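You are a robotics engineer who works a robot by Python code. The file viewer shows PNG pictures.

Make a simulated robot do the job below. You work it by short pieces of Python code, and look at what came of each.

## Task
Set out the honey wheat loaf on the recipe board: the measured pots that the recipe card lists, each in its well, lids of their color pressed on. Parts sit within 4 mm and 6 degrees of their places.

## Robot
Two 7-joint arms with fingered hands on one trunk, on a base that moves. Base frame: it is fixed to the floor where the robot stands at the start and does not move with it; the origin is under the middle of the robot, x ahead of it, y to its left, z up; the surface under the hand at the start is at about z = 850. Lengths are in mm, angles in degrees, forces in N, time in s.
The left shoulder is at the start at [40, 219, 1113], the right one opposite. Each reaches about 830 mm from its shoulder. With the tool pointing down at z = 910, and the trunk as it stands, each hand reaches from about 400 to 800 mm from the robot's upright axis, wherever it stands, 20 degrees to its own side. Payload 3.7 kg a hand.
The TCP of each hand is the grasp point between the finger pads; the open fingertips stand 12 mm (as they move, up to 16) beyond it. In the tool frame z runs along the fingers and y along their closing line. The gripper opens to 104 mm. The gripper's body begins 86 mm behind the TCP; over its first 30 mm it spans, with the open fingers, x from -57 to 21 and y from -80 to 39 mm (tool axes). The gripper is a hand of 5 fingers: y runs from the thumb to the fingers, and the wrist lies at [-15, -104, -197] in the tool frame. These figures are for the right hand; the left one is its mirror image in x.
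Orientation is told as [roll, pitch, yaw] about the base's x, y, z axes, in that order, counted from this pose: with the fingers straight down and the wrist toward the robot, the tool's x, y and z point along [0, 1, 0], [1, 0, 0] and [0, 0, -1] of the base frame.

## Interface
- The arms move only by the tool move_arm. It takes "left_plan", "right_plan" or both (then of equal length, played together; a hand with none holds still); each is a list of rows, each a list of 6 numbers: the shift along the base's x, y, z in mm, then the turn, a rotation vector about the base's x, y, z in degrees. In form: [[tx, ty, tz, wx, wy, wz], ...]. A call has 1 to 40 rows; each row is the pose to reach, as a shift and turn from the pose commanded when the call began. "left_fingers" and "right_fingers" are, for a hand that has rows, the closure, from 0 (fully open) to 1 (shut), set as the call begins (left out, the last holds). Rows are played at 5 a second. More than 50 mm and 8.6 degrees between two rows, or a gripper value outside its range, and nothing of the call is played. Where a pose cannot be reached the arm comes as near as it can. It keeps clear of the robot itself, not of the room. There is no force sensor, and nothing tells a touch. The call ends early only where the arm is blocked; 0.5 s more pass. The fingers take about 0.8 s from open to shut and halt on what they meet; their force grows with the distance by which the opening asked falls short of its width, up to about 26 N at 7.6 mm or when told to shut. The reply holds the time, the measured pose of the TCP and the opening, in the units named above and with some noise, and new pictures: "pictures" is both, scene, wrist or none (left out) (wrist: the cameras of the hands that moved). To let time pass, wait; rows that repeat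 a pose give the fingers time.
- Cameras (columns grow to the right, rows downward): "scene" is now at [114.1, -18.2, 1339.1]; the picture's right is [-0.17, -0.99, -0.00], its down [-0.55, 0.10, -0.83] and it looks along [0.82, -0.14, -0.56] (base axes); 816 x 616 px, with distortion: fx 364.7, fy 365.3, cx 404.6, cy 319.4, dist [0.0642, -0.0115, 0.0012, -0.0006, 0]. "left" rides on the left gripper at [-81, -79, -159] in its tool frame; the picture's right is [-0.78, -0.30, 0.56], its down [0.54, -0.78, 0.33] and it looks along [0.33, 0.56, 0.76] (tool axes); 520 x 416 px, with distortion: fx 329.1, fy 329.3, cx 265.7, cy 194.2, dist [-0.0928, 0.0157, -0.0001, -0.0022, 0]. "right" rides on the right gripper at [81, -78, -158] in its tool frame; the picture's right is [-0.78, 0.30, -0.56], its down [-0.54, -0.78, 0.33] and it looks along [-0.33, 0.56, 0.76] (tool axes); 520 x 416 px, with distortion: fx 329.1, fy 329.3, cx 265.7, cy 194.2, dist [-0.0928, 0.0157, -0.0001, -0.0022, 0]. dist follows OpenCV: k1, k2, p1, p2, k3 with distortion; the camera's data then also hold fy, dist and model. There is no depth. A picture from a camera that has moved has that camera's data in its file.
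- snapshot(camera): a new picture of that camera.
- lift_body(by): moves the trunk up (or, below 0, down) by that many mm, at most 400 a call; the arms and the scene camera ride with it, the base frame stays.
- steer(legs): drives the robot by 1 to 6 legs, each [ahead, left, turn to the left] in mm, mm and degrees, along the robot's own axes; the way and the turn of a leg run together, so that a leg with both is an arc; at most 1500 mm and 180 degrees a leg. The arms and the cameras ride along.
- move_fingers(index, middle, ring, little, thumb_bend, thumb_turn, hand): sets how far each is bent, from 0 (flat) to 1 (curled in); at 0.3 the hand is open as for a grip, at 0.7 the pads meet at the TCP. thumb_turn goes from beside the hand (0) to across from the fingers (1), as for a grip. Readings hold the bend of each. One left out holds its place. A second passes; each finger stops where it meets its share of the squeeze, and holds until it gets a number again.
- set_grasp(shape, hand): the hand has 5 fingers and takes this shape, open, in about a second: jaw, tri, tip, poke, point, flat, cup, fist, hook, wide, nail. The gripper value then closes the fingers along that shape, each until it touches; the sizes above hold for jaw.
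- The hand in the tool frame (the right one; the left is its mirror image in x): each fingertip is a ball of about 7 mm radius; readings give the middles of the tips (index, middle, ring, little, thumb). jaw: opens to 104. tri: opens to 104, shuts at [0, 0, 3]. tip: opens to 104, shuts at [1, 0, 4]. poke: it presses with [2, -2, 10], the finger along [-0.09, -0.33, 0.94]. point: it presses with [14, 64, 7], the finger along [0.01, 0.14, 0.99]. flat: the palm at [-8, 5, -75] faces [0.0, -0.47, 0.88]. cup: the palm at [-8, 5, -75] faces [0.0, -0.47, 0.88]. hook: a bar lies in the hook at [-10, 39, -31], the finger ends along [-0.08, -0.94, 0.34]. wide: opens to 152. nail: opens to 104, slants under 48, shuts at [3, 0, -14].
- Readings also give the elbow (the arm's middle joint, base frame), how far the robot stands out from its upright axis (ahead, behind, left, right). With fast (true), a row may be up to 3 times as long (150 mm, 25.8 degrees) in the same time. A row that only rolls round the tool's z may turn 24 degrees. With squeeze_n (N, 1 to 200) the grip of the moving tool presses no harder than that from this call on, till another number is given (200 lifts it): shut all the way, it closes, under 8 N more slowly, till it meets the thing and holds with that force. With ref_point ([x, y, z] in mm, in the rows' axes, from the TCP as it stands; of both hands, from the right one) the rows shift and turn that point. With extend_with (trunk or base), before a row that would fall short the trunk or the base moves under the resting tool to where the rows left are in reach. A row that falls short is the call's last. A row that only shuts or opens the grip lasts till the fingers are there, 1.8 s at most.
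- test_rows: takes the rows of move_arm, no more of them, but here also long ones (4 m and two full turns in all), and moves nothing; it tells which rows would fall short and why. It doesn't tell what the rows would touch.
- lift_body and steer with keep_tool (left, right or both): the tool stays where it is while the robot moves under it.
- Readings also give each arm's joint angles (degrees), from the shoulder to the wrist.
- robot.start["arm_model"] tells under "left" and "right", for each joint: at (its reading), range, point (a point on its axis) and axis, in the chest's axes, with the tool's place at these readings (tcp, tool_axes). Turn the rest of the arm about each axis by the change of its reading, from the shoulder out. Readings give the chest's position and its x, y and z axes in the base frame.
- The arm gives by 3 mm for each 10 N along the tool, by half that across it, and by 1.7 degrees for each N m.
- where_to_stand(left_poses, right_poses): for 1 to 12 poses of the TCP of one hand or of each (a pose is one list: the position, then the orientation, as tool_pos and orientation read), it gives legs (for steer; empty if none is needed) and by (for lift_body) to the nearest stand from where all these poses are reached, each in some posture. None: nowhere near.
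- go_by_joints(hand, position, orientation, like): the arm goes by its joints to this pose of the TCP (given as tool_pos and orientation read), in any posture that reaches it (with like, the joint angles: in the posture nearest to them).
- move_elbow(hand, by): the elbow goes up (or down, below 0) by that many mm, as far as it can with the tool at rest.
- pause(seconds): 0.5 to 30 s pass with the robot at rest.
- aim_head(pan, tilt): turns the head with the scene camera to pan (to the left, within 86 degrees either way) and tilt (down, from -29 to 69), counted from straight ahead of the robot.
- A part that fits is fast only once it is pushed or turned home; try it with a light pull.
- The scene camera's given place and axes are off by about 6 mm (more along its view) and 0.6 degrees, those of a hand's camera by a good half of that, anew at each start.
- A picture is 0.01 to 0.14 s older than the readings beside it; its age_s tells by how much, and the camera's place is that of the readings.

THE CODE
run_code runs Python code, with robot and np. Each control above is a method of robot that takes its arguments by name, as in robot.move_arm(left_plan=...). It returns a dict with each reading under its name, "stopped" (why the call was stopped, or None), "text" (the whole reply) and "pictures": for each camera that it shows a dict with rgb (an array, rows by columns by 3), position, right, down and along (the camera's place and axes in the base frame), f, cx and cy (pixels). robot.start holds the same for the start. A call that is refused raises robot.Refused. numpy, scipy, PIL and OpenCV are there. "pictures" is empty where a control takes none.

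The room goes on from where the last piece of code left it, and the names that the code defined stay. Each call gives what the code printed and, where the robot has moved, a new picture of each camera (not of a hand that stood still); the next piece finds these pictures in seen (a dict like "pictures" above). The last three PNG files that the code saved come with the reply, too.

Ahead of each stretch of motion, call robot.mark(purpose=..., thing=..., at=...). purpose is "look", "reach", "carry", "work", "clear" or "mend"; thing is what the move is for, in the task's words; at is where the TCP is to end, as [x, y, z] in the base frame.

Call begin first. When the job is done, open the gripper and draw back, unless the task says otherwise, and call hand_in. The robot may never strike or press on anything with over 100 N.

Request:
begin()

```text
The code runs in /workdir/runs/start0.
time_s: 0.0
left_tool_pos: [427.2, -2.3, 1173.4]
left_orientation: [0.0, 0.1, 0.1]
left_width: 103.5
left_shape: jaw
left_bend: [0.3, 0.3, 0.3, 0.3, 0.3, 0.97]
left_fingertips: [[-6.0, 57.6, 3.1], [10.7, 59.8, 3.4], [28.8, 60.3, -0.4], [44.1, 56.9, -19.5], [-0.2, -58.9, 2.5]]
left_joint angles: [113.8, 14.7, -66.8, 97.7, 79.2, -110.9, 78.5]
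left_elbow: [322.5, 280.4, 1244.8]
right_tool_pos: [397.5, -389.1, 1141.2]
right_orientation: [0.1, 0.1, 0.1]
right_width: 103.5
right_shape: jaw
right_bend: [0.3, 0.3, 0.3, 0.3, 0.3, 0.97]
right_fingertips: [[6.0, 58.2, 2.9], [-10.8, 59.4, 3.1], [-27.9, 59.2, 0.0], [-42.8, 57.2, -18.2], [0.1, -59.0, 2.6]]
right_joint angles: [74.3, 67.2, -18.5, 109.7, 78.8, -115.3, 28.1]
right_elbow: [170.2, -508.5, 1097.4]
trunk travel left (down, up): [-350.0, 121.0]
robot x, y, heading: [-3.4, -2.0, -0.0]
stands out: [503.0, 374.0, 345.0, 586.0]
chest position: [1.5, -2.8, 1113.0]
chest axes: [[1.0, 0.0, -0.0015], [0.0, 1.0, 0.0018], [0.0015, -0.0018, 1.0]]
head pan, tilt: [-9.8, 34.0]
at 0 s; pictures: scene, right, left
```

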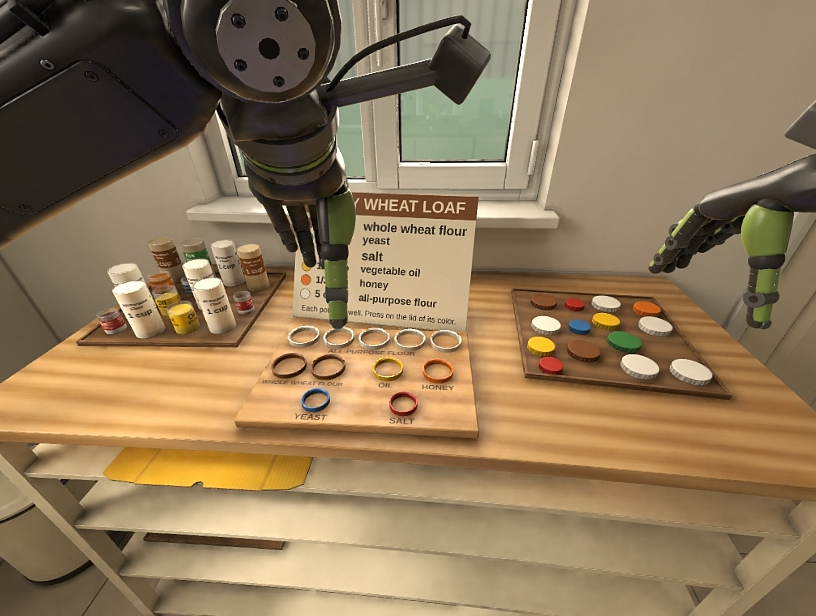

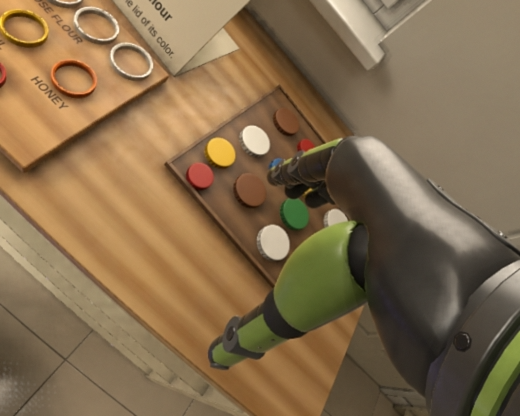

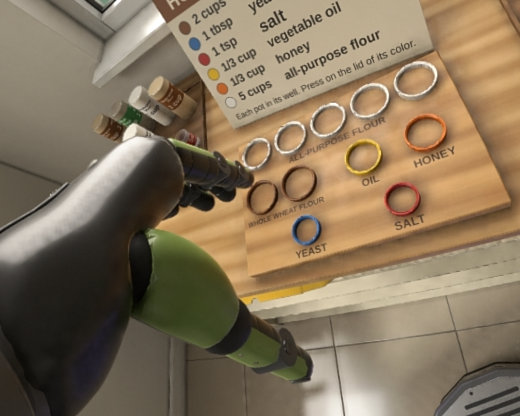

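```python
import cv2, json
from PIL import Image
s=robot.start
print(s.keys())
for k,v in s['pictures'].items():
    print(k,{a:(b if a!='rgb' else b.shape) for a,b in v.items()})
print(json.dumps(s['arm_model'],default=str))
def crop(img,x0,y0,x1,y1,sc,name):
    c=img[y0:y1,x0:x1]
    c=cv2.resize(c,None,fx=sc,fy=sc,interpolation=cv2.INTER_CUBIC)
    Image.fromarray(c).save(name)
sc=s['pictures']['scene']['rgb']
crop(sc,70,220,300,360,5,'a.png')
crop(sc,500,270,740,410,5,'b.png')
crop(s['pictures']['left']['rgb'],80,0,480,280,3,'c.png')
```

```text
dict_keys(['stopped', 'text', 'time_s', 'left_tool_pos', 'left_orientation', 'left_width', 'left_shape', 'left_bend', 'left_fingertips', 'left_joint angles', 'left_elbow', 'right_tool_pos', 'right_orientation', 'right_width', 'right_shape', 'right_bend', 'right_fingertips', 'right_joint angles', 'right_elbow', 'trunk travel left (down, up)', 'robot x, y, heading', 'stands out', 'chest position', 'chest axes', 'head pan, tilt', 'pictures', 'arm_model'])
scene {'position': array([ 114.1,  -18.2, 1339.1]), 'right': array([-0.1694, -0.9855, -0.0015]), 'down': array([-0.5529,  0.0963, -0.8277]), 'along': array([ 0.8158, -0.1394, -0.5612]), 'f': 364.7, 'cx': 404.6, 'cy': 319.4, 'fy': 365.3, 'dist': array([ 0.0642, -0.0115,  0.0012, -0.0006,  0.    ]), 'model': 'radial', 'age_s': 0.136, 'rgb': (616, 816, 3)}
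right {'position': array([ 318.5, -307.8, 1299.4]), 'right': array([ 0.2972, -0.7761,  0.5562]), 'down': array([-0.7764, -0.5356, -0.3324]), 'along': array([ 0.5559, -0.333 , -0.7617]), 'f': 329.1, 'cx': 265.7, 'cy': 194.2, 'fy': 329.3, 'dist': array([-0.0928,  0.0157, -0.0001, -0.0022,  0.    ]), 'model': 'radial', 'age_s': 0.127, 'rgb': (416, 520, 3)}
left {'position': array([ 348.7,  -83.6, 1331.8]), 'right': array([-0.296 , -0.7773, -0.5551]), 'down': array([-0.7782,  0.5332, -0.3318]), 'along': array([ 0.5539,  0.3337, -0.7628]), 'f': 329.1, 'cx': 265.7, 'cy': 194.2, 'fy': 329.3, 'dist': array([-0.0928,  0.0157, -0.0001, -0.0022,  0.    ]), 'model': 'radial', 'age_s': 0.137, 'rgb': (416, 520, 3)}
{"left": {"at": [113.8, 14.66, -66.75, 97.67, 79.21, -110.93, 78.48], "range": [[-66.0, 170.0], [-23.0, 147.0], [-147.0, 147.0], [2.0, 144.0], [-164.0, 164.0], [-115.0, 115.0], [-172.0, 172.0]], "point": [[38.3, 152.6, 0.4], [38.3, 221.1, 0.3], [122.5, 245.2, 37.5], [320.0, 283.8, 133.5], [331.5, 200.8, 180.0], [318.4, 18.8, 259.7], [351.6, 18.7, 215.8]], "axis": [[0.0, -1.0, 0.0018], [-0.4048, 0.0016, 0.9144], [-0.8846, -0.2537, -0.3912], [0.4633, -0.3832, -0.799], [0.0657, 0.914, -0.4003], [-0.7814, -0.2023, -0.5903], [-0.6031, 0.0018, 0.7977]], "slides": [false, false, false, false, false, false, false], "tcp": [423.2, 3.4, 62.6], "tool_axes": [[-0.001, 1.0, -0.003], [1.0, 0.001, 0.0016], [0.0016, -0.003, -1.0]]}, "right": {"at": [74.34, 67.17, -18.46, 109.7, 78.83, -115.29, 28.07], "range": [[-66.0, 170.0], [-23.0, 147.0], [-147.0, 147.0], [2.0, 144.0], [-164.0, 164.0], [-115.0, 115.0], [-172.0, 172.0]], "point": [[38.3, -148.7, 0.9], [38.3, -217.2, 1.0], [73.9, -304.9, -8.7], [167.6, -507.1, -14.8], [213.7, -483.6, 65.8], [289.0, -398.4, 229.3], [322.2, -398.5, 185.4]],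 "axis": [[0.0, -1.0, 0.0018], [-0.2685, -0.0017, -0.9633], [0.3737, -0.9219, -0.1025], [-0.7572, -0.3671, 0.5403], [0.3784, 0.4278, 0.8209], [0.3757, -0.8815, 0.2862], [0.6033, -0.0018, -0.7975]], "slides": [false, false, false, false, false, false, false], "tcp": [393.8, -383.9, 32.2], "tool_axes": [[-0.0004, 1.0, -0.0026], [1.0, 0.0004, 0.0018], [0.0018, -0.0026, -1.0]]}}
at 0 s; pictures: a.png, b.png, c.png
```

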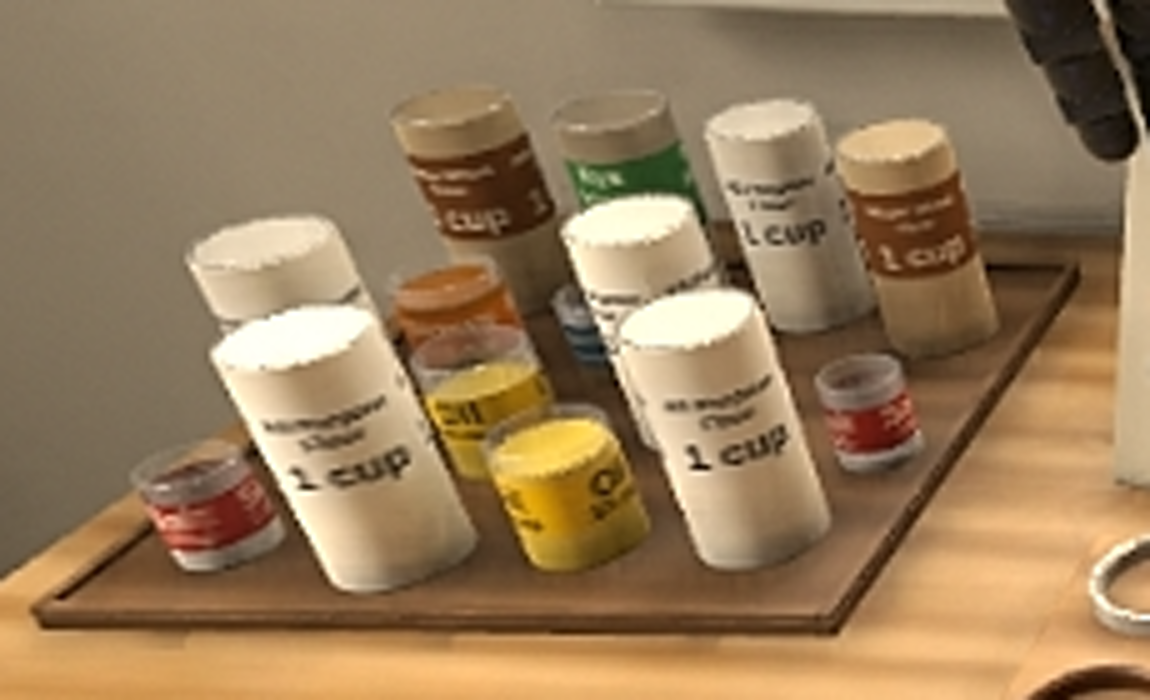

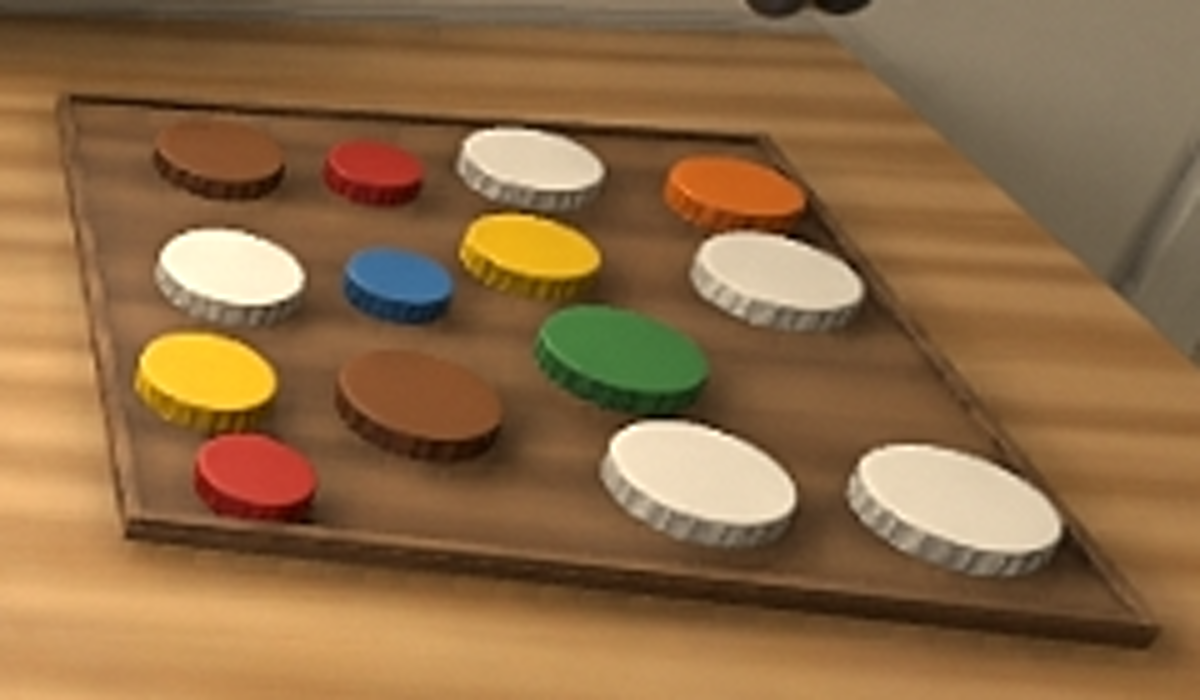

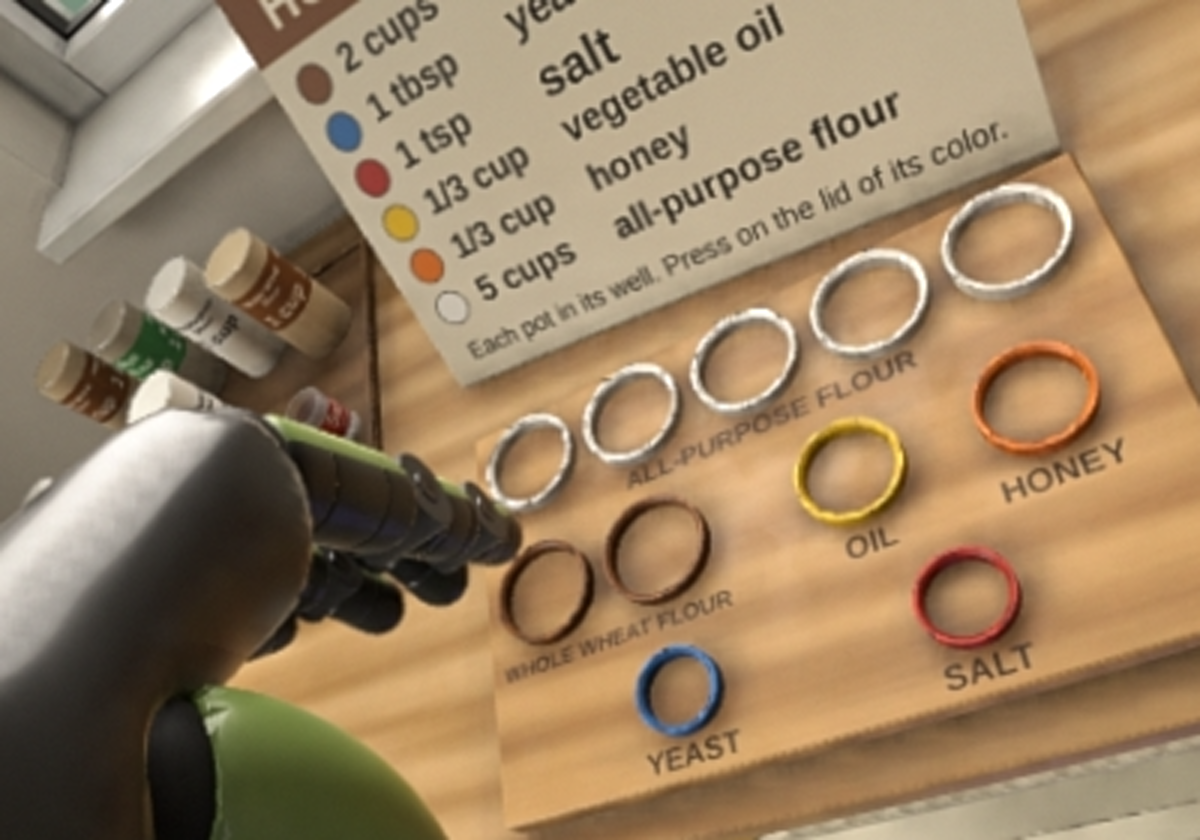

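```python
from scipy.spatial.transform import Rotation as Rot
from scipy.optimize import least_squares
np.set_printoptions(precision=1,suppress=True,linewidth=160)
def Kof(c): return np.array([[c['f'],0,c['cx']],[0,c['fy'],c['cy']],[0,0,1.]])
def Rof(c):
    M=np.array([c['right'],c['down'],c['along']],float)
    u,_,vt=np.linalg.svd(M); return u@vt
def ray(c,uv):
    uv=np.array(uv,float).reshape(-1,1,2)
    n=cv2.undistortPointsIter(uv,Kof(c),np.array(c['dist'],float),None,None,(3,50,1e-9)).reshape(-1,2)
    d=np.c_[n,np.ones(len(n))]@Rof(c)
    return d/np.linalg.norm(d,axis=1)[:,None]
def onz(c,uv,z):
    d=ray(c,uv); p=np.array(c['position'],float)
    P=p+d*((z-p[2])/d[:,2])[:,None]
    return P[0] if len(P)==1 else P
def proj(c,P):
    P=np.array(P,float).reshape(-1,3)
    q=(P-np.array(c['position']))@Rof(c).T
    x=q[:,0]/q[:,2]; y=q[:,1]/q[:,2]; k1,k2,p1,p2,k3=c['dist']
    r2=x*x+y*y; f=1+k1*r2+k2*r2*r2+k3*r2**3
    xd=x*f+2*p1*x*y+p2*(r2+2*x*x); yd=y*f+p1*(r2+2*y*y)+2*p2*x*y
    return np.c_[xd*c['f']+c['cx'],yd*c['fy']+c['cy']]
def tri(obs):
    A=np.zeros((3,3));b=np.zeros(3)
    for c,uv in obs:
        d=ray(c,uv)[0];M=np.eye(3)-np.outer(d,d);A+=M;b+=M@np.array(c['position'])
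    P=np.linalg.solve(A,b)
    return P,[float(np.round(np.linalg.norm(proj(c,P)[0]-uv),1)) for c,uv in obs]
S0=s['pictures']['scene'];L0=s['pictures']['left'];R0=s['pictures']['right']
print('honey',tri([(S0,(438,369.5)),(L0,(425.5,132)),(R0,(73.5,77.5))]))
print('oil',tri([(S0,(388,368)),(L0,(363,156.5)),(R0,(24,27))]))
print('w5',tri([(S0,(446,339.5)),(L0,(415.5,79)),(R0,(131,60.5))]))
print('salt',tri([(S0,(403,403)),(L0,(402,198.5))]))
print('yeast',tri([(S0,(315,399)),(L0,(306,229.5))]))
print('w1',tri([(S0,(304,335)),(L0,(256.5,153))]))
print('red lid',tri([(S0,(551,364)),(R0,(200,175))]))
print('white lid',tri([(S0,(639.5,364)),(R0,(273,242))]))
print('brown lid',tri([(S0,(543.5,300.5)),(R0,(287.5,120))]))
print('ww pot top',tri([(S0,(248.5,248)),(L0,(156.5,86))]))
print('ww pot top2',tri([(S0,(160.5,242)),(L0,(101,123))]))
for n,uv in dict(tfl=(77,343),tfr=(237,344),tbr=(285,273),lfl=(526,374),lfr=(731,395),lbl=(512,289),lbr=(653,297),bfl=(236,422),bfr=(478,432),cardl=(293,316),cardr=(466,333),edge1=(0,432),edge2=(815,490)).items():
    print(n,onz(S0,uv,858))
```

```text
honey (array([ 605.8, -161.7,  879.4]), [2.0, 3.5, 1.9])
oil (array([630.3, -69.6, 876.9]), [2.6, 4.2, 1.9])
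w5 (array([ 693.3, -200.3,  879.3]), [1.9, 3.4, 2.2])
salt (array([533.3, -82.3, 886.1]), [2.8, 3.5])
yeast (array([567.1,  61.3, 889.2]), [3.7, 3.9])
w1 (array([757.4,  90.6, 887.9]), [3.6, 3.9])
red lid (array([ 586.3, -379.3,  879.4]), [0.7, 0.8])
white lid (array([ 550. , -526.7,  890.6]), [0.8, 0.8])
brown lid (array([ 810.7, -480. ,  874.9]), [0.3, 0.3])
ww pot top (array([1022.6,  221.2,  981.2]), [3.9, 4.0])
ww pot top2 (array([1102.6,  441.9,  976.9]), [3.4, 3.1])
tfl [845.4 545.4 858. ]
tfr [783.4 227.  858. ]
tbr [1106.   160.1  858. ]
lfl [ 590.8 -335.   858. ]
lfr [ 485.8 -658.9  858. ]
lbl [ 906.5 -443.8  858. ]
lbr [ 805.9 -769.6  858. ]
bfl [565.9 185.8 858. ]
bfr [ 476.4 -199.4  858. ]
cardl [873.2 120.5 858. ]
cardr [ 737.1 -263.1  858. ]
edge1 [615.7 534.5 858. ]
edge2 [ 319.5 -611.3  858. ]
at 0 s; pictures: none, as the robot has not moved
```

```python
def avg(cam,n=6):
    ps=[robot.snapshot(camera=cam)['pictures'][cam] for i in range(n)]
    c=dict(ps[-1]); c['rgb']=np.clip(np.mean([p['rgb'].astype(float) for p in ps],0)+.5,0,255).astype(np.uint8)
    for k in ('position','right','down','along'): c[k]=np.mean([p[k] for p in ps],0)
    print(cam,'pos std',np.std([p['position'] for p in ps],0),'pix std',np.std([p['rgb'].astype(float) for p in ps],0).mean())
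    return c
S0=avg('scene');L0=avg('left');R0=avg('right')
crop(S0['rgb'],0,0,816,616,2,'a.png')
crop(L0['rgb'],0,0,520,416,3,'b.png')
crop(R0['rgb'],0,0,520,416,3,'c.png')
for z in (0,100,200,300,400):
    print(z,onz(L0,[(437,412),(465,380),(490,368),(519,362)],z))
```

```text
scene pos std [0. 0. 0.] pix std 0.7147816499728964
left pos std [0. 0. 0.] pix std 4.288531220889315
right pos std [0. 0. 0.] pix std 3.8851202039942345
0 [[ 181.6  197.7    0. ]
 [ 239.1   67.6    0. ]
 [ 244.2  -20.4    0. ]
 [ 229.1 -106.     0. ]]
100 [[ 194.1  176.6  100. ]
 [ 247.3   56.2  100. ]
 [ 252.1  -25.1  100. ]
 [ 238.1 -104.3  100. ]]
200 [[ 206.7  155.5  200. ]
 [ 255.5   44.9  200. ]
 [ 259.9  -29.9  200. ]
 [ 247.1 -102.6  200. ]]
300 [[ 219.2  134.3  300. ]
 [ 263.8   33.5  300. ]
 [ 267.8  -34.6  300. ]
 [ 256.1 -101.   300. ]]
400 [[231.8 113.2 400. ]
 [272.   22.2 400. ]
 [275.6 -39.4 400. ]
 [265.  -99.3 400. ]]
at 0 s; pictures: a.png, b.png, c.png
```

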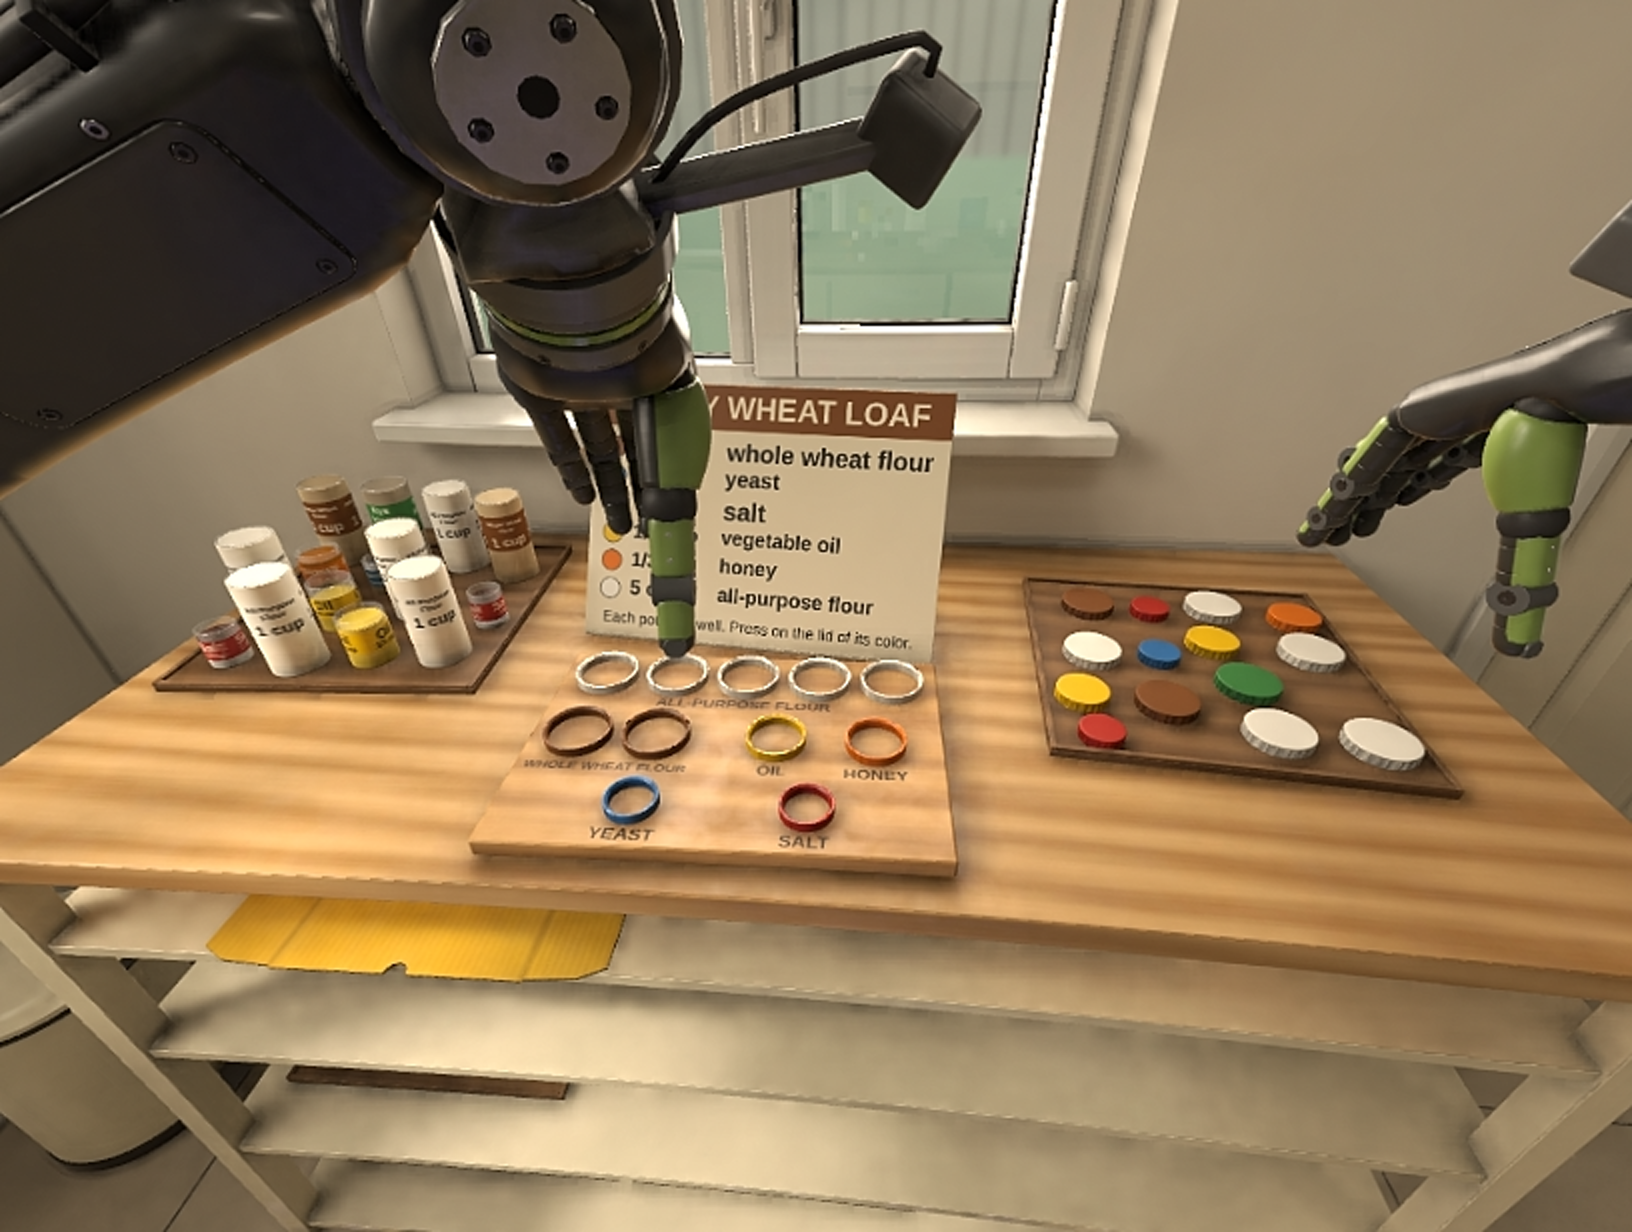

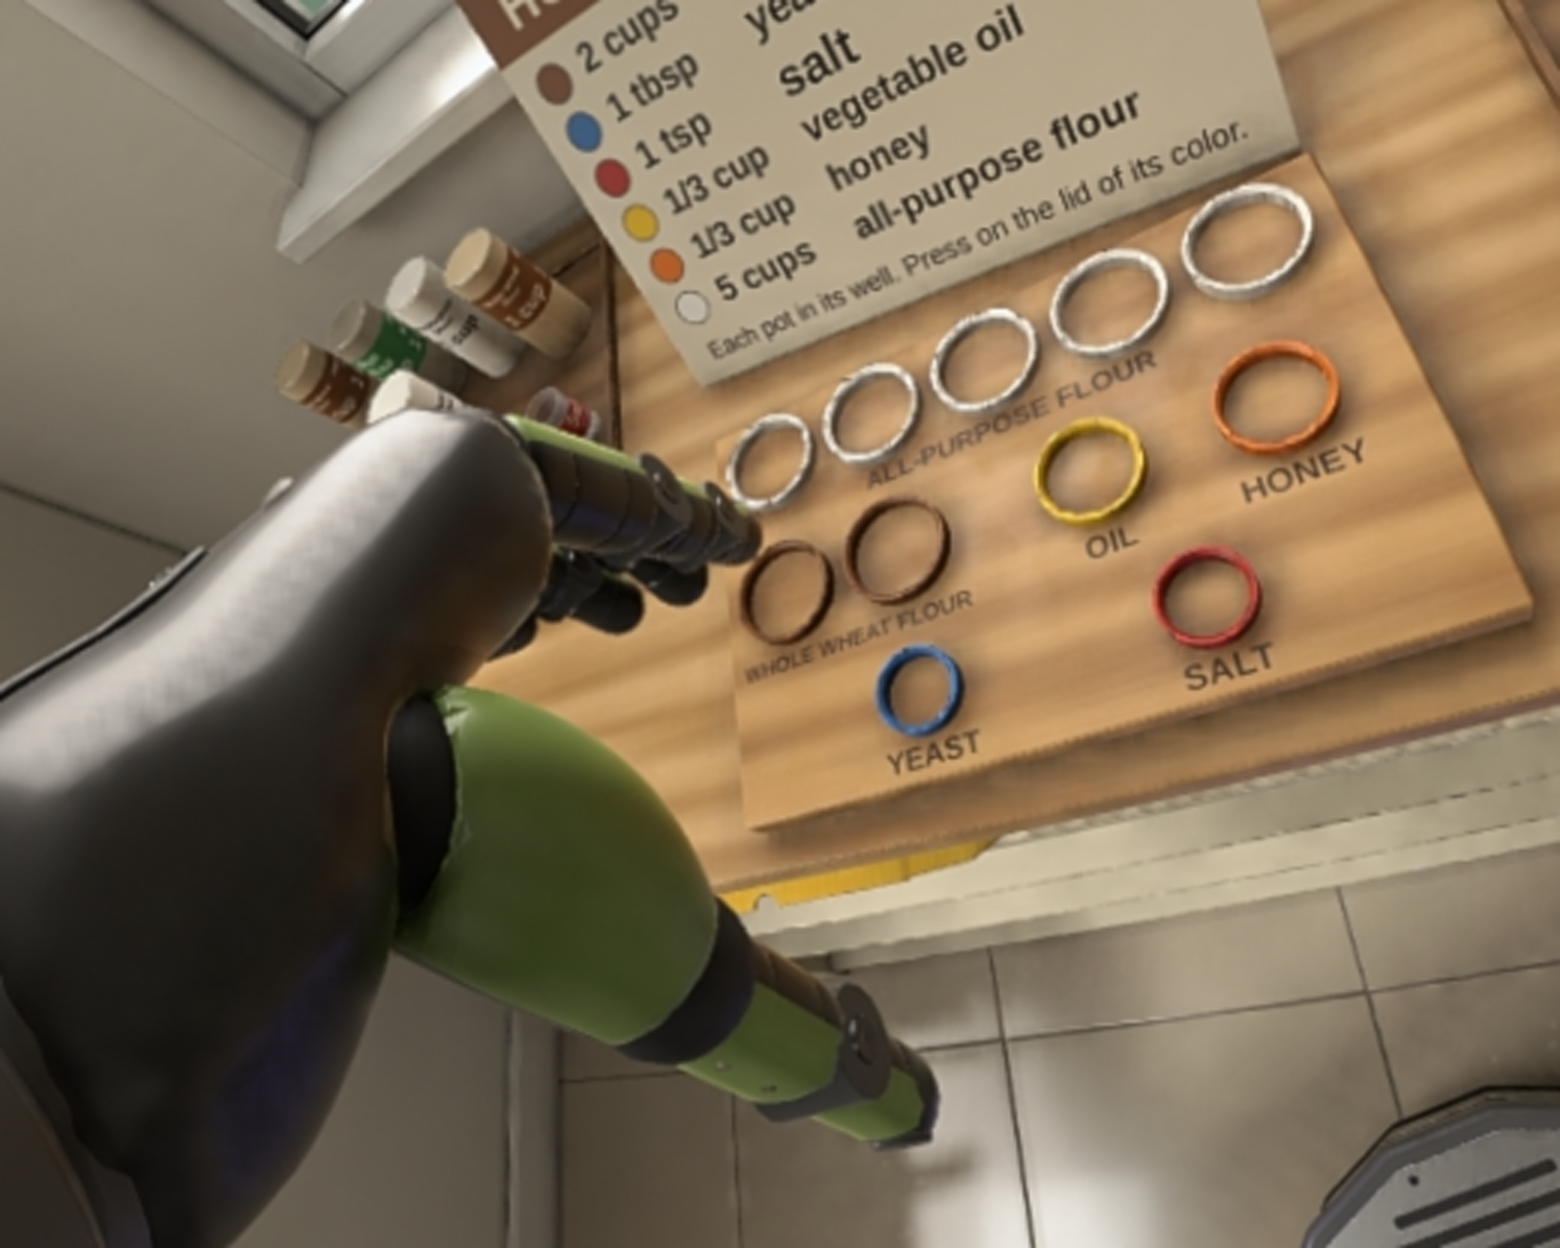

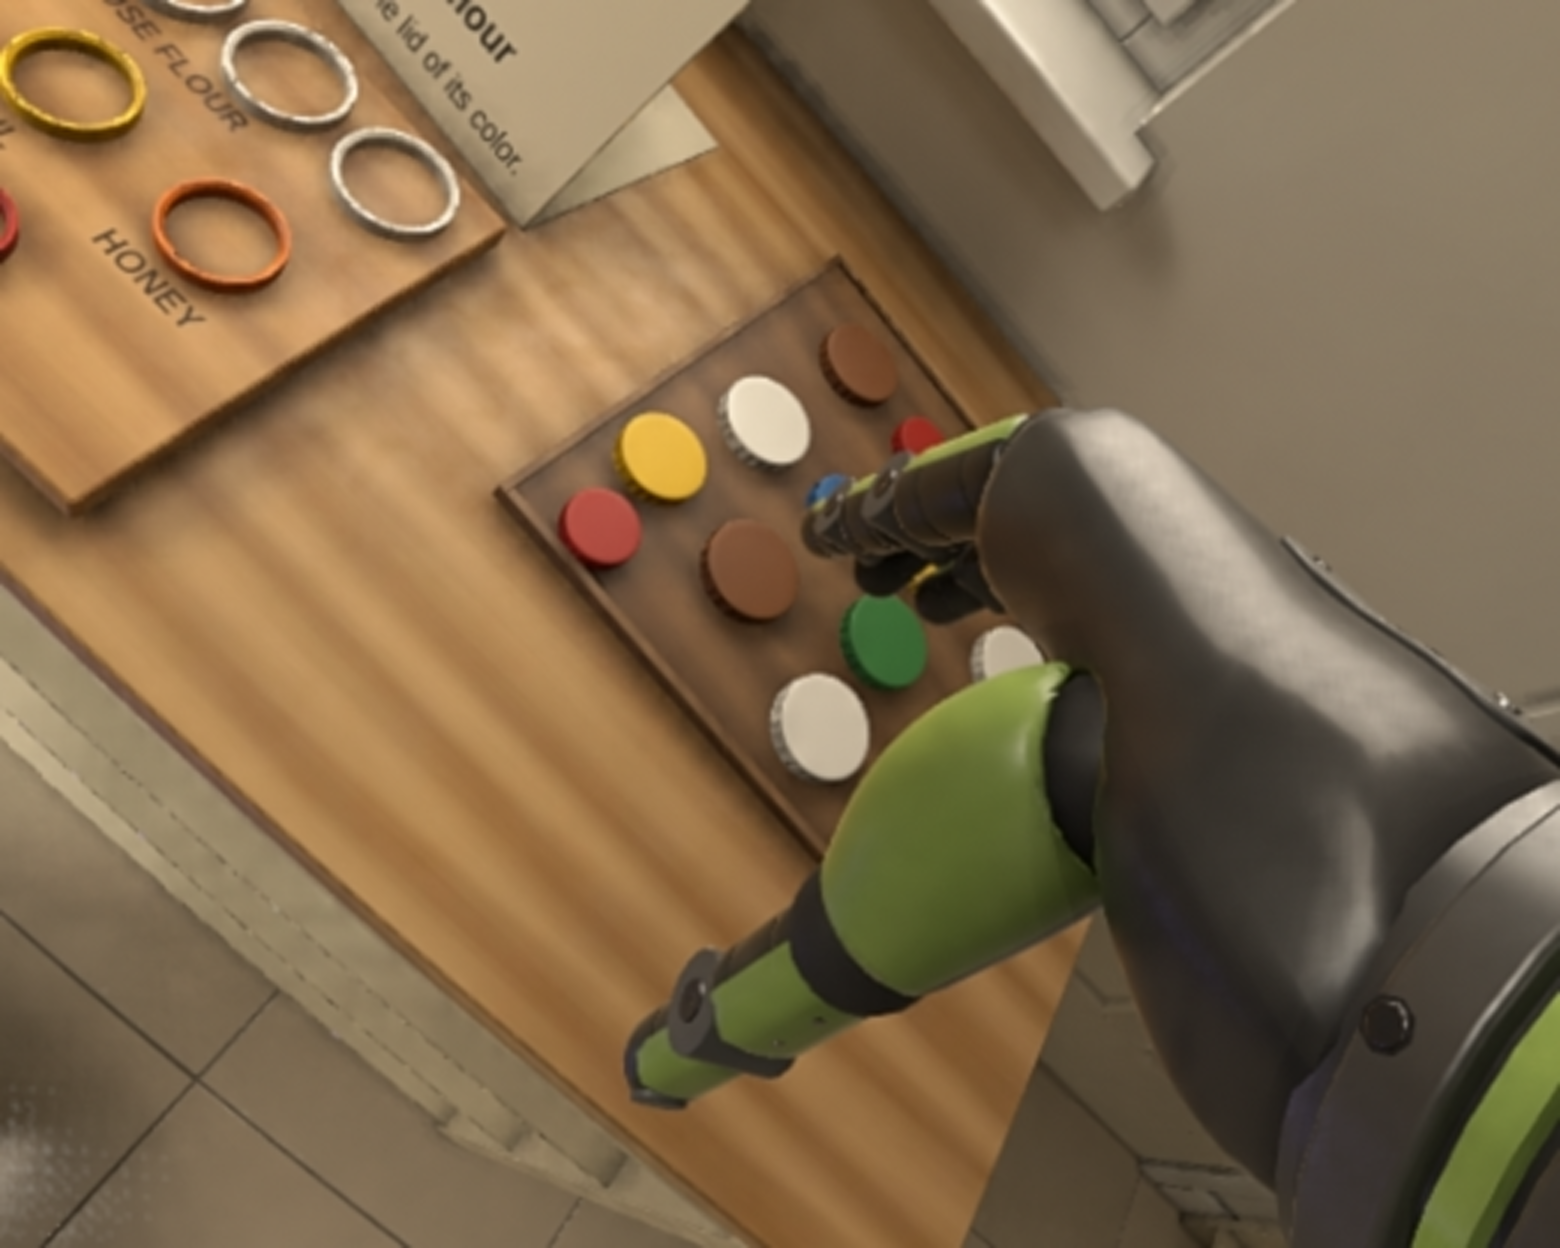

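```python
def e(p,sc,o=(0,0)): return ((p[0]+.5)/sc-.5+o[0],(p[1]+.5)/sc-.5+o[1])
CAL={k:np.zeros(6) for k in('scene','left','right')}
def corr(c,d):
    R=Rof(c); c2=dict(c)
    R2=Rot.from_rotvec(np.radians(d[:3])).as_matrix().T@R
    c2['right'],c2['down'],c2['along']=R2
    c2['position']=np.array(c['position'])+R.T@d[3:]
    return c2
S0['cam']='scene';L0['cam']='left';R0['cam']='right'
pts={
'w1':[(S0,e((607.5,671),2)),(L0,e((770,462),3))],
'w2':[(S0,e((677,674),2)),(L0,e((871,413),3))],
'w3':[(S0,e((748,676),2)),(L0,e((985,360),3))],
'w4':[(S0,e((820,678),2)),(L0,e((1110,303),3)),(R0,e((288,76),3))],
'w5':[(S0,e((892,680),2)),(L0,e((1247,241),3)),(R0,e((394,183),3))],
'ww1':[(S0,e((578,731),2)),(L0,e((787,592),3))],
'ww2':[(S0,e((656,733),2)),(L0,e((898,551),3))],
'oil':[(S0,e((776,738),2)),(L0,e((1090,472),3)),(R0,e((72,84),3))],
'honey':[(S0,e((876,741),2)),(L0,e((1277,398),3)),(R0,e((222,235),3))],
'yeast':[(S0,e((631,800),2)),(L0,e((919,690),3))],
'salt':[(S0,e((806,806),2)),(L0,e((1207,597),3))],
'bfr':[(S0,e((957,866),2)),(L0,e((1531,606),3)),(R0,e((73,504),3))],
'bbr':[(S0,e((935,663),2)),(L0,e((1308,153),3)),(R0,e((504,229),3))],
'bfl':[(S0,e((472,844),2)),(L0,e((748,825),3))],
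'cardbl':[(S0,e((586,633),2)),(L0,e((705,386),3))],
'cardbr':[(S0,e((932,667),2)),(R0,e((525,227),3))],
'lidred':[(S0,e((255,470),5,(500,270))),(R0,e((602,526),3))],
'lidyel':[(S0,e((206,372),5,(500,270))),(R0,e((663,456),3))],
'lidw':[(S0,e((231,267),5,(500,270))),(R0,e((767,421),3))],
'lidbr':[(S0,e((219,153),5,(500,270))),(R0,e((862,363),3))],
'lidbr2':[(S0,e((420,395),5,(500,270))),(R0,e((753,567),3))],
'lidg':[(S0,e((622,349),5,(500,270))),(R0,e((887,640),3))],
'lidw2':[(S0,e((700,473),5,(500,270))),(R0,e((823,726),3))],
'ltfl':[(S0,e((1051,748),2)),(R0,e((497,488),3))],
'ltbl':[(S0,e((1024,578),2)),(R0,e((838,256),3))],
'potww':[(S0,e((892,142),5,(70,220))),(L0,e((469,260),3))],
'potap':[(S0,e((763,121),5,(70,220))),(L0,e((408,286),3))],
'potww2':[(S0,e((451,109),5,(70,220))),(L0,e((295,370),3))],
'sillr':[(S0,e((1117,437),2)),(R0,e((1100,208),3))],
}
pts.pop('sillr')
names=list(pts); cams=['scene','left','right']
P0=np.array([tri(pts[n])[0] for n in names])
wn=['w1','w2','w3','w4','w5','ww1','ww2','oil','honey','yeast','salt']
def res(x):
    D={k:x[6*i:6*i+6] for i,k in enumerate(cams)}; P=x[18:].reshape(-1,3); r=[]
    cc={k:corr(c,D[k]) for k,c in zip(cams,(S0,L0,R0))}
    for n,p in zip(names,P):
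        for c,uv in pts[n]: r+=list((proj(cc[c['cam']],p)[0]-uv)/0.4)
    r+=list(D['scene']/[.35,.35,.35,3,3,5])+list(D['left']/[.2,.2,.2,2,2,3])+list(D['right']/[.2,.2,.2,2,2,3])
    zw=P[[names.index(n) for n in wn],2]; r+=list((zw-zw.mean())/.3)
    zl=P[[i for i,n in enumerate(names) if n.startswith('lid')],2]; r+=list((zl-zl.mean())/1)
    return np.array(r)
o=least_squares(res,np.r_[np.zeros(18),P0.ravel()],loss='soft_l1')
print(np.round(o.x[:18].reshape(3,6),2).tolist(),np.sqrt(np.mean(o.fun**2)))
P=dict(zip(names,o.x[18:].reshape(-1,3)))
for i,k in enumerate(cams): CAL[k]=o.x[6*i:6*i+6]
def C(c): return corr(c,CAL[c['cam']])
E=onz(C(S0),[e(p,2) for p in[(0,864),(400,884),(800,907),(1200,938),(1630,975)]],850)
TH=np.arctan2(E[-1,0]-E[0,0],E[0,1]-E[-1,1]); print('counter angle',np.degrees(TH))
RC=Rot.from_euler('z',TH).as_matrix()
def UV(p): return np.array(p)@RC
def XY(q): return np.array(q)@RC.T
print(UV(E))
for n in names: print(n,P[n],UV(P[n]))
for z in(100,150,200): print('low shelf',z,UV(onz(C(L0),[e((1200,905),3),e((1550,850),3)],z)))
print('bin',UV(onz(C(S0),[e((90,1165),2),e((185,1125),2)],0)))
print('back edge',UV(onz(C(S0),[e((960,546),2),e((1320,552),2)],850)))
print('ends',UV(onz(C(S0),[e((0,768),2),e((150,683),2),e((1630,820),2)],850)))
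print('ptray',UV(onz(C(S0),[e((155,683),2),e((474,686),2),e((571,547),2)],860)))
```

```text
[[0.16, -0.32, 0.75, -0.98, 1.2, -7.39], [-0.04, 0.15, -0.02, 4.36, -0.42, 2.89], [0.04, -0.07, 0.07, 0.44, -1.71, -7.47]] 0.763181248645015
counter angle -15.062346352331145
[[ 467.2  713.2  850. ]
 [ 464.3  381.9  850. ]
 [ 463.9   59.7  850. ]
 [ 464.7 -235.4  850. ]
 [ 467.2 -508.5  850. ]]
w1 [762.8  94.9 882.4] [711.9 289.8 882.4]
w2 [744.9  22.2 882.3] [713.6 215.  882.3]
w3 [726.4 -51.5 882.3] [714.9 139.1 882.3]
w4 [ 707.2 -124.3  882.4] [715.2  63.8 882.4]
w5 [ 689.3 -196.9  882.4] [716.8 -11.  882.4]
ww1 [670.6 116.2 882.3] [617.3 286.5 882.3]
ww2 [651.3  43.6 882.4] [617.6 211.3 882.4]
oil [625.1 -67.2 882.3] [621.1  97.5 882.3]
honey [ 602.4 -158.7  882.3] [623.    3.3 882.3]
yeast [570.6  64.5 882.3] [534.2 210.6 882.3]
salt [534.5 -81.1 882.4] [537.2  60.6 882.4]
bfr [ 463.3 -187.9  870.1] [496.2 -61.1 870.1]
bbr [ 715.7 -251.3  877.6] [756.4 -56.6 877.6]
bfl [558.  191.7 872.1] [489.  330.1 872.1]
cardbl [887.2 131.3 855.8] [822.6 357.3 855.8]
cardbr [ 741.3 -258.2  857.9] [783.  -56.7 857.9]
lidred [ 592.3 -378.7  871.5] [ 670.4 -211.8  871.5]
lidyel [ 652.7 -389.7  871.4] [ 731.5 -206.7  871.4]
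lidw [ 720.7 -435.9  871.6] [ 809.2 -233.7  871.6]
lidbr [ 815.8 -479.5  871.2] [ 912.4 -251.   871.2]
lidbr2 [ 623.8 -464.6  871.6] [ 723.1 -286.5  871.6]
lidg [ 636.  -561.5  871.5] [ 760.1 -376.9  871.5]
lidw2 [ 562.  -538.6  871.6] [ 682.7 -374.1  871.6]
ltfl [ 582.4 -324.5  863. ] [ 646.7 -162.   863. ]
ltbl [ 899.6 -435.   862.9] [ 981.7 -186.3  862.9]
potww [1033.8  227.3  977.9] [939.2 488.1 977.9]
potap [1071.1  295.1  979.3] [957.6 563.3 979.3]
potww2 [1111.   450.7  980.4] [955.7 724.  980.4]
low shelf 100 [[ 486.2  252.8  100. ]
 [ 473.6 -106.6  100. ]]
low shelf 150 [[ 481.   242.8  150. ]
 [ 469.  -101.9  150. ]]
low shelf 200 [[475.9 232.8 200. ]
 [464.4 -97.3 200. ]]
bin [[ 554.6 1203.2    0. ]
 [ 614.2 1101.8    0. ]]
back edge [[1094.4 -113.5  850. ]
 [1099.4 -603.6  850. ]]
ends [[ 571.   823.7  850. ]
 [ 702.9  797.   850. ]
 [ 615.2 -618.3  850. ]]
ptray [[ 691.1  775.9  860. ]
 [ 706.4  437.8  860. ]
 [1036.5  453.2  860. ]]
at 0 s; pictures: none, as the robot has not moved
```

```python
cS=C(S0)
tops={'apFL':((296,338),979),'apFR':((687,319),979),'apML':((262,244),979),'apMR':((629,222),979),'apB':((763,121),979),'wwR':((892,142),979),'wwL':((451,109),979),'rye':((610,112),979)}
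for n,(p,z) in tops.items(): print(n,UV(onz(cS,e(p,5,(70,220)),z)))
# bottom centres
bot={'apFL':(402,553),'apFR':(762,533),'saltL':(228,543),'oilF':(588,535),'saltR':(881,450),'wwR':(944,333),'apB':(825,305),'oilM':(505,455)}
for n,p in bot.items(): print('bot',n,UV(onz(cS,e(p,5,(70,220)),857)))
for n,p in {'saltL':(192,466),'oilF':(548,433),'saltR':(859,376),'oilM':(470,350),'honey':(443,281),'yeast':(585,297)}.items():
    print('top',n,[UV(onz(cS,e(p,5,(70,220)),z)).round().tolist() for z in(895,905,915)])
print('card top',tri([(cS,e((956,394),2))]*1+[(C(R0),e((750,0),3))]))
for z in (1020,1040,1060): print('sill',z,UV(onz(cS,[e((373,425),2),e((1117,437),2)],z)))
print('sill tri',UV(tri([(cS,e((373,425),2)),(C(L0),e((277,243),3))])[0]))
print('card dot',UV(tri([(cS,e((610,587),2)),(C(L0),e((692,307),3))])[0]),UV(tri([(cS,e((611,559),2)),(C(L0),e((667,266),3))])[0]))
print('salt word',UV(tri([(cS,e((744,513),2)),(C(L0),e((820,64),3))])[0]))
print('flour word',UV(tri([(cS,e((856,606),2)),(C(L0),e((1097,127),3)),(C(R0),e((487,35),3))])[0]))
AM=s['arm_model']
def fk(h,q):
    m=AM[h]; T=np.eye(4); pts=[]
    for i in range(7):
        p=np.array(m['point'][i]); a=np.array(m['axis'][i]); a=a/np.linalg.norm(a)
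        pts.append(T[:3,:3]@p+T[:3,3])
        R=Rot.from_rotvec(a*np.radians(q[i]-m['at'][i])).as_matrix()
        A=np.eye(4);A[:3,:3]=R;A[:3,3]=p-R@p; T=T@A
    return T[:3,:3]@np.array(m['tcp'])+T[:3,3], T[:3,:3]@np.array(m['tool_axes']).T, np.array(pts)
RD=np.array([[0,1,0],[1,0,0],[0,0,-1.]]).T
def Rtool(o): return Rot.from_euler('xyz',o,degrees=True).as_matrix()@RD
def ik(h,p,R,q0):
    rg=np.array(AM[h]['range'])
    def f(q):
        pp,RR,_=fk(h,q)
        mid=rg.mean(1); half=(rg[:,1]-rg[:,0])/2
        return np.r_[pp-p,200*Rot.from_matrix(RR@R.T).as_rotvec(),0.3*((q-mid)/half)**3]
    o=least_squares(f,np.clip(q0,rg[:,0]+1,rg[:,1]-1),bounds=(rg[:,0],rg[:,1]))
    return o.x,np.linalg.norm(o.fun[:6])
print(fk('left',s['left_joint angles'])[:2])
```

```text
apFL [723.9 634.5 979. ]
apFR [750.5 488.7 979. ]
apML [804.4 709.3 979. ]
apMR [838.3 564.2 979. ]
apB [958.  563.6 979. ]
wwR [936.8 486.7 979. ]
wwL [960.6 728.  979. ]
rye [963.3 646.5 979. ]
bot apFL [743.2 655.7 857. ]
bot apFR [768.6 503.7 857. ]
bot saltL [745.9 737.7 857. ]
bot oilF [762.  581.7 857. ]
bot saltR [841.7 481.5 857. ]
bot wwR [960.5 501.1 857. ]
bot apB [987.7 581.2 857. ]
bot oilM [825.2 661.2 857. ]
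top saltL [[751.0, 740.0, 895.0], [737.0, 724.0, 905.0], [723.0, 708.0, 915.0]]
top oilF [[788.0, 603.0, 895.0], [773.0, 589.0, 905.0], [758.0, 576.0, 915.0]]
top saltR [[849.0, 486.0, 895.0], [832.0, 475.0, 905.0], [816.0, 464.0, 915.0]]
top oilM [[861.0, 687.0, 895.0], [844.0, 672.0, 905.0], [827.0, 657.0, 915.0]]
top honey [[931.0, 747.0, 895.0], [912.0, 731.0, 905.0], [894.0, 714.0, 915.0]]
top yeast [[919.0, 664.0, 895.0], [900.0, 649.0, 905.0], [882.0, 635.0, 915.0]]
card top (array([ 699. , -270. , 1128.7]), [26.0, 44.9])
sill 1020 [[1070.6  709.3 1020. ]
 [1073.8 -292.6 1020. ]]
sill 1040 [[1010.9  666.1 1040. ]
 [1013.9 -273.7 1040. ]]
sill 1060 [[ 951.2  622.8 1060. ]
 [ 953.9 -254.8 1060. ]]
sill tri [1062.7  704.4 1025.7]
card dot [843.3 325.3 909.2] [859.1 323.7 938.1]
salt word [878.7 163.  992.3]
flour word [819.4  33.5 905.8]
(array([423.4,   3.6,  62.4]), array([[-0.,  1.,  0.],
       [ 1.,  0., -0.],
       [-0.,  0., -1.]]))
at 0 s; pictures: none, as the robot has not moved
```

```python
POT={'apFL':(743,656),'apFR':(769,504),'apML':(825,730),'apMR':(861,581),'apB':(986,581),'wwR':(961,501),'wwL':(987,750),'rye':(990,666),'saltL':(746,738),'oilF':(762,582),'saltR':(842,481),'oilM':(825,661),'honey':(900,720),'yeast':(915,660)}
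WELL={n:UV(P[n])[:2] for n in wn}
def tryik(h,stand,p,yaw,q0):
    u,v,phi,lift=stand
    Rb=Rot.from_euler('z',phi,degrees=True).as_matrix()
    pl=Rb.T@(np.array(p)-[u,v,1113+lift])-[5,0,0]
    return ik(h,pl,Rtool([0,0,yaw-phi]),q0)
q0=np.array([70,40,-40,60,70,-80,50.])
for stand in[(165,380,-35,70),(165,390,-45,70),(165,410,-50,70)]:
    print(stand)
    for n,p,yaw in[('wwL',(987,750,950),15),('wwLup',(987,750,1000),15),('apB',(986,581,950),0),('apFR',(769,504,950),0),('apFRup',(769,504,1090),0),('saltR',(842,481,885),0),('honey',(900,720,900),15),('w5',(717,-11,970),-45),('w5up',(717,-11,1030),-45),('w3',(715,139,970),-35),('w1',(712,290,970),-20),('ww1',(617,286,970),-25),('ww1up',(617,286,1090),-25),('honey',(623,3,915),-55),('yeast',(534,210,905),-45),('salt',(537,60,905),-55)]:
        q,er=tryik('left',stand,p,yaw,q0); print('  ',n,q.round(),round(er,1))
```

```text
(165, 380, -35, 70)
   wwL [ 63.  70. -47.  37.  61. -57.  16.] 0.0
   wwLup [ 74.  71. -54.  38.  61. -62.  15.] 0.0
   apB [ 66.  65. -57.  56.  61. -60.  26.] 0.0
   apFR [ 43.  88. -50. 120.  50. -73.  74.] 0.0
   apFRup [ 93.  85. -72. 117.  66. -92.  62.] 0.0
   saltR [ 50.  74. -61. 100.  44. -65.  68.] 0.0
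   honey [ 22.  90. -39.  76.  66. -46.  50.] 0.0
   w5 [ 83.   5. -79.  52.  55. -65.  41.] 0.0
   w5up [ 90.   4. -80.  51.  62. -68.  39.] 0.0
   w3 [ 85.  33. -86.  93.  53. -74.  64.] 0.0
   w1 [ 86.  56. -88. 117.  51. -81.  79.] 0.0
   ww1 [ 92.  53. -96. 133.  51. -87.  93.] 0.0
   ww1up [117.  52. -97. 129.  75. -88.  87.] 0.0
   honey [ 75.  10. -81.  75.  48. -66.  49.] 0.0
   yeast [ 77.  37. -95. 130.  37. -84.  87.] 0.0
   salt [ 76.  16. -89. 100.  42. -74.  69.] 0.0
(165, 390, -45, 70)
   wwL [  2.  82.   9.  47.  64. -57.  19.] 0.0
   wwLup [  4.  86.   9.  47.  67. -62.  19.] 0.0
   apB [ 46.  83. -45.  65.  67. -56.  31.] 0.0
   apFR [ 40. 108. -58. 126.  52. -60.  85.] 0.0
   apFRup [ 41. 114. -33. 122.  77. -73.  68.] 0.0
   saltR [ 20.  91. -40. 106.  46. -57.  79.] 0.0
   honey [ 30. 107. -69.  81.  76. -29.  59.] 0.0
   w5 [ 82.  20. -79.  65.  53. -69.  48.] 0.0
   w5up [ 90.  20. -81.  65.  60. -72.  47.] 0.0
   w3 [ 84.  46. -86. 101.  52. -76.  69.] 0.0
   w1 [ 82.  70. -84. 125.  50. -84.  81.] 0.0
   ww1 [ 90.  65. -94. 140.  50. -91.  95.] 0.0
   ww1up [119.  64. -97. 136.  76. -95.  89.] 0.0
   honey [ 75.  23. -80.  84.  46. -69.  55.] 0.0
   yeast [ 75.  47. -94. 137.  35. -88.  92.] 0.0
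   salt [ 76.  27. -89. 107.  41. -77.  75.] 0.0
(165, 410, -50, 70)
   wwL [ -5.  70.  45.  52.  41. -69.  13.] 0.0
   wwLup [ -6.  74.  47.  53.  42. -74.  13.] 0.0
   apB [ 27.  92. -37.  69.  74. -50.  37.] 0.0
   apFR [ 47. 112. -66. 128.  51. -60.  88.] 0.0
   apFRup [ 50. 117. -41. 125.  77. -75.  69.] 0.0
   saltR [ 25.  98. -51. 109.  47. -54.  87.] 0.0
   honey [ 29. 112. -76.  84.  75. -24.  66.] 0.0
   w5 [ 82.  24. -78.  66.  52. -70.  50.] 0.0
   w5up [ 90.  24. -81.  66.  60. -72.  49.] 0.0
   w3 [ 84.  50. -85. 102.  52. -77.  71.] 0.0
   w1 [ 80.  74. -82. 126.  50. -85.  83.] 0.0
   ww1 [ 89.  69. -93. 141.  50. -93.  97.] 0.0
   ww1up [120.  66. -98. 137.  76. -97.  91.] 0.0
   honey [ 74.  27. -80.  85.  46. -69.  57.] 0.0
   yeast [ 75.  50. -94. 137.  35. -89.  94.] 0.0
   salt [ 76.  30. -89. 107.  41. -78.  77.] 0.0
at 0 s; pictures: none, as the robot has not moved
```

```python
PICS={'S0':S0,'L0':L0,'R0':R0}
robot.mark(purpose='look',thing='pot tray and the way to it',at=[427,-2,1173])
r=robot.aim_head(pan=35,tilt=42)
def keep(name,cam,n=4):
    ps=[robot.snapshot(camera=cam)['pictures'][cam] for i in range(n)]
    c=dict(ps[-1]); c['rgb']=np.clip(np.mean([p['rgb'].astype(float) for p in ps],0)+.5,0,255).astype(np.uint8)
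    for k in ('position','right','down','along'): c[k]=np.mean([p[k] for p in ps],0)
    c['cam']=cam; PICS[name]=c; return c
S1=keep('S1','scene')
print(r['text'])
crop(S1['rgb'],300,130,560,330,5,'a.png')
```

```text
time_s: 1.5
left_tool_pos: [427.1, -2.3, 1173.6]
left_orientation: [0.1, 0.1, 0.1]
left_width: 103.5
left_shape: jaw
left_bend: [0.3, 0.3, 0.3, 0.3, 0.3, 0.97]
left_fingertips: [[-6.0, 57.6, 3.1], [10.7, 59.8, 3.4], [28.8, 60.3, -0.4], [44.1, 56.9, -19.5], [-0.2, -58.9, 2.5]]
left_joint angles: [113.8, 14.6, -66.8, 97.6, 79.3, -111.0, 78.4]
left_elbow: [319.5, 282.2, 1247.4]
right_tool_pos: [397.8, -389.1, 1140.7]
right_orientation: [0.1, 0.1, 0.1]
right_width: 103.5
right_shape: jaw
right_bend: [0.3, 0.3, 0.3, 0.3, 0.3, 0.97]
right_fingertips: [[6.0, 58.2, 2.9], [-10.8, 59.4, 3.1], [-27.9, 59.2, 0.0], [-42.8, 57.2, -18.2], [0.1, -59.0, 2.6]]
right_joint angles: [74.3, 67.2, -18.5, 109.6, 78.8, -115.2, 28.0]
right_elbow: [170.2, -508.5, 1097.4]
trunk travel left (down, up): [-350.0, 121.0]
robot x, y, heading: [-3.4, -2.0, -0.0]
stands out: [503.0, 374.0, 345.0, 586.0]
chest position: [1.4, -2.7, 1113.0]
chest axes: [[1.0, 0.0, -0.0015], [0.0, 1.0, 0.0017], [0.0015, -0.0017, 1.0]]
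head pan, tilt: [34.9, 42.0]
at 2 s; pictures: scene, a.png
```

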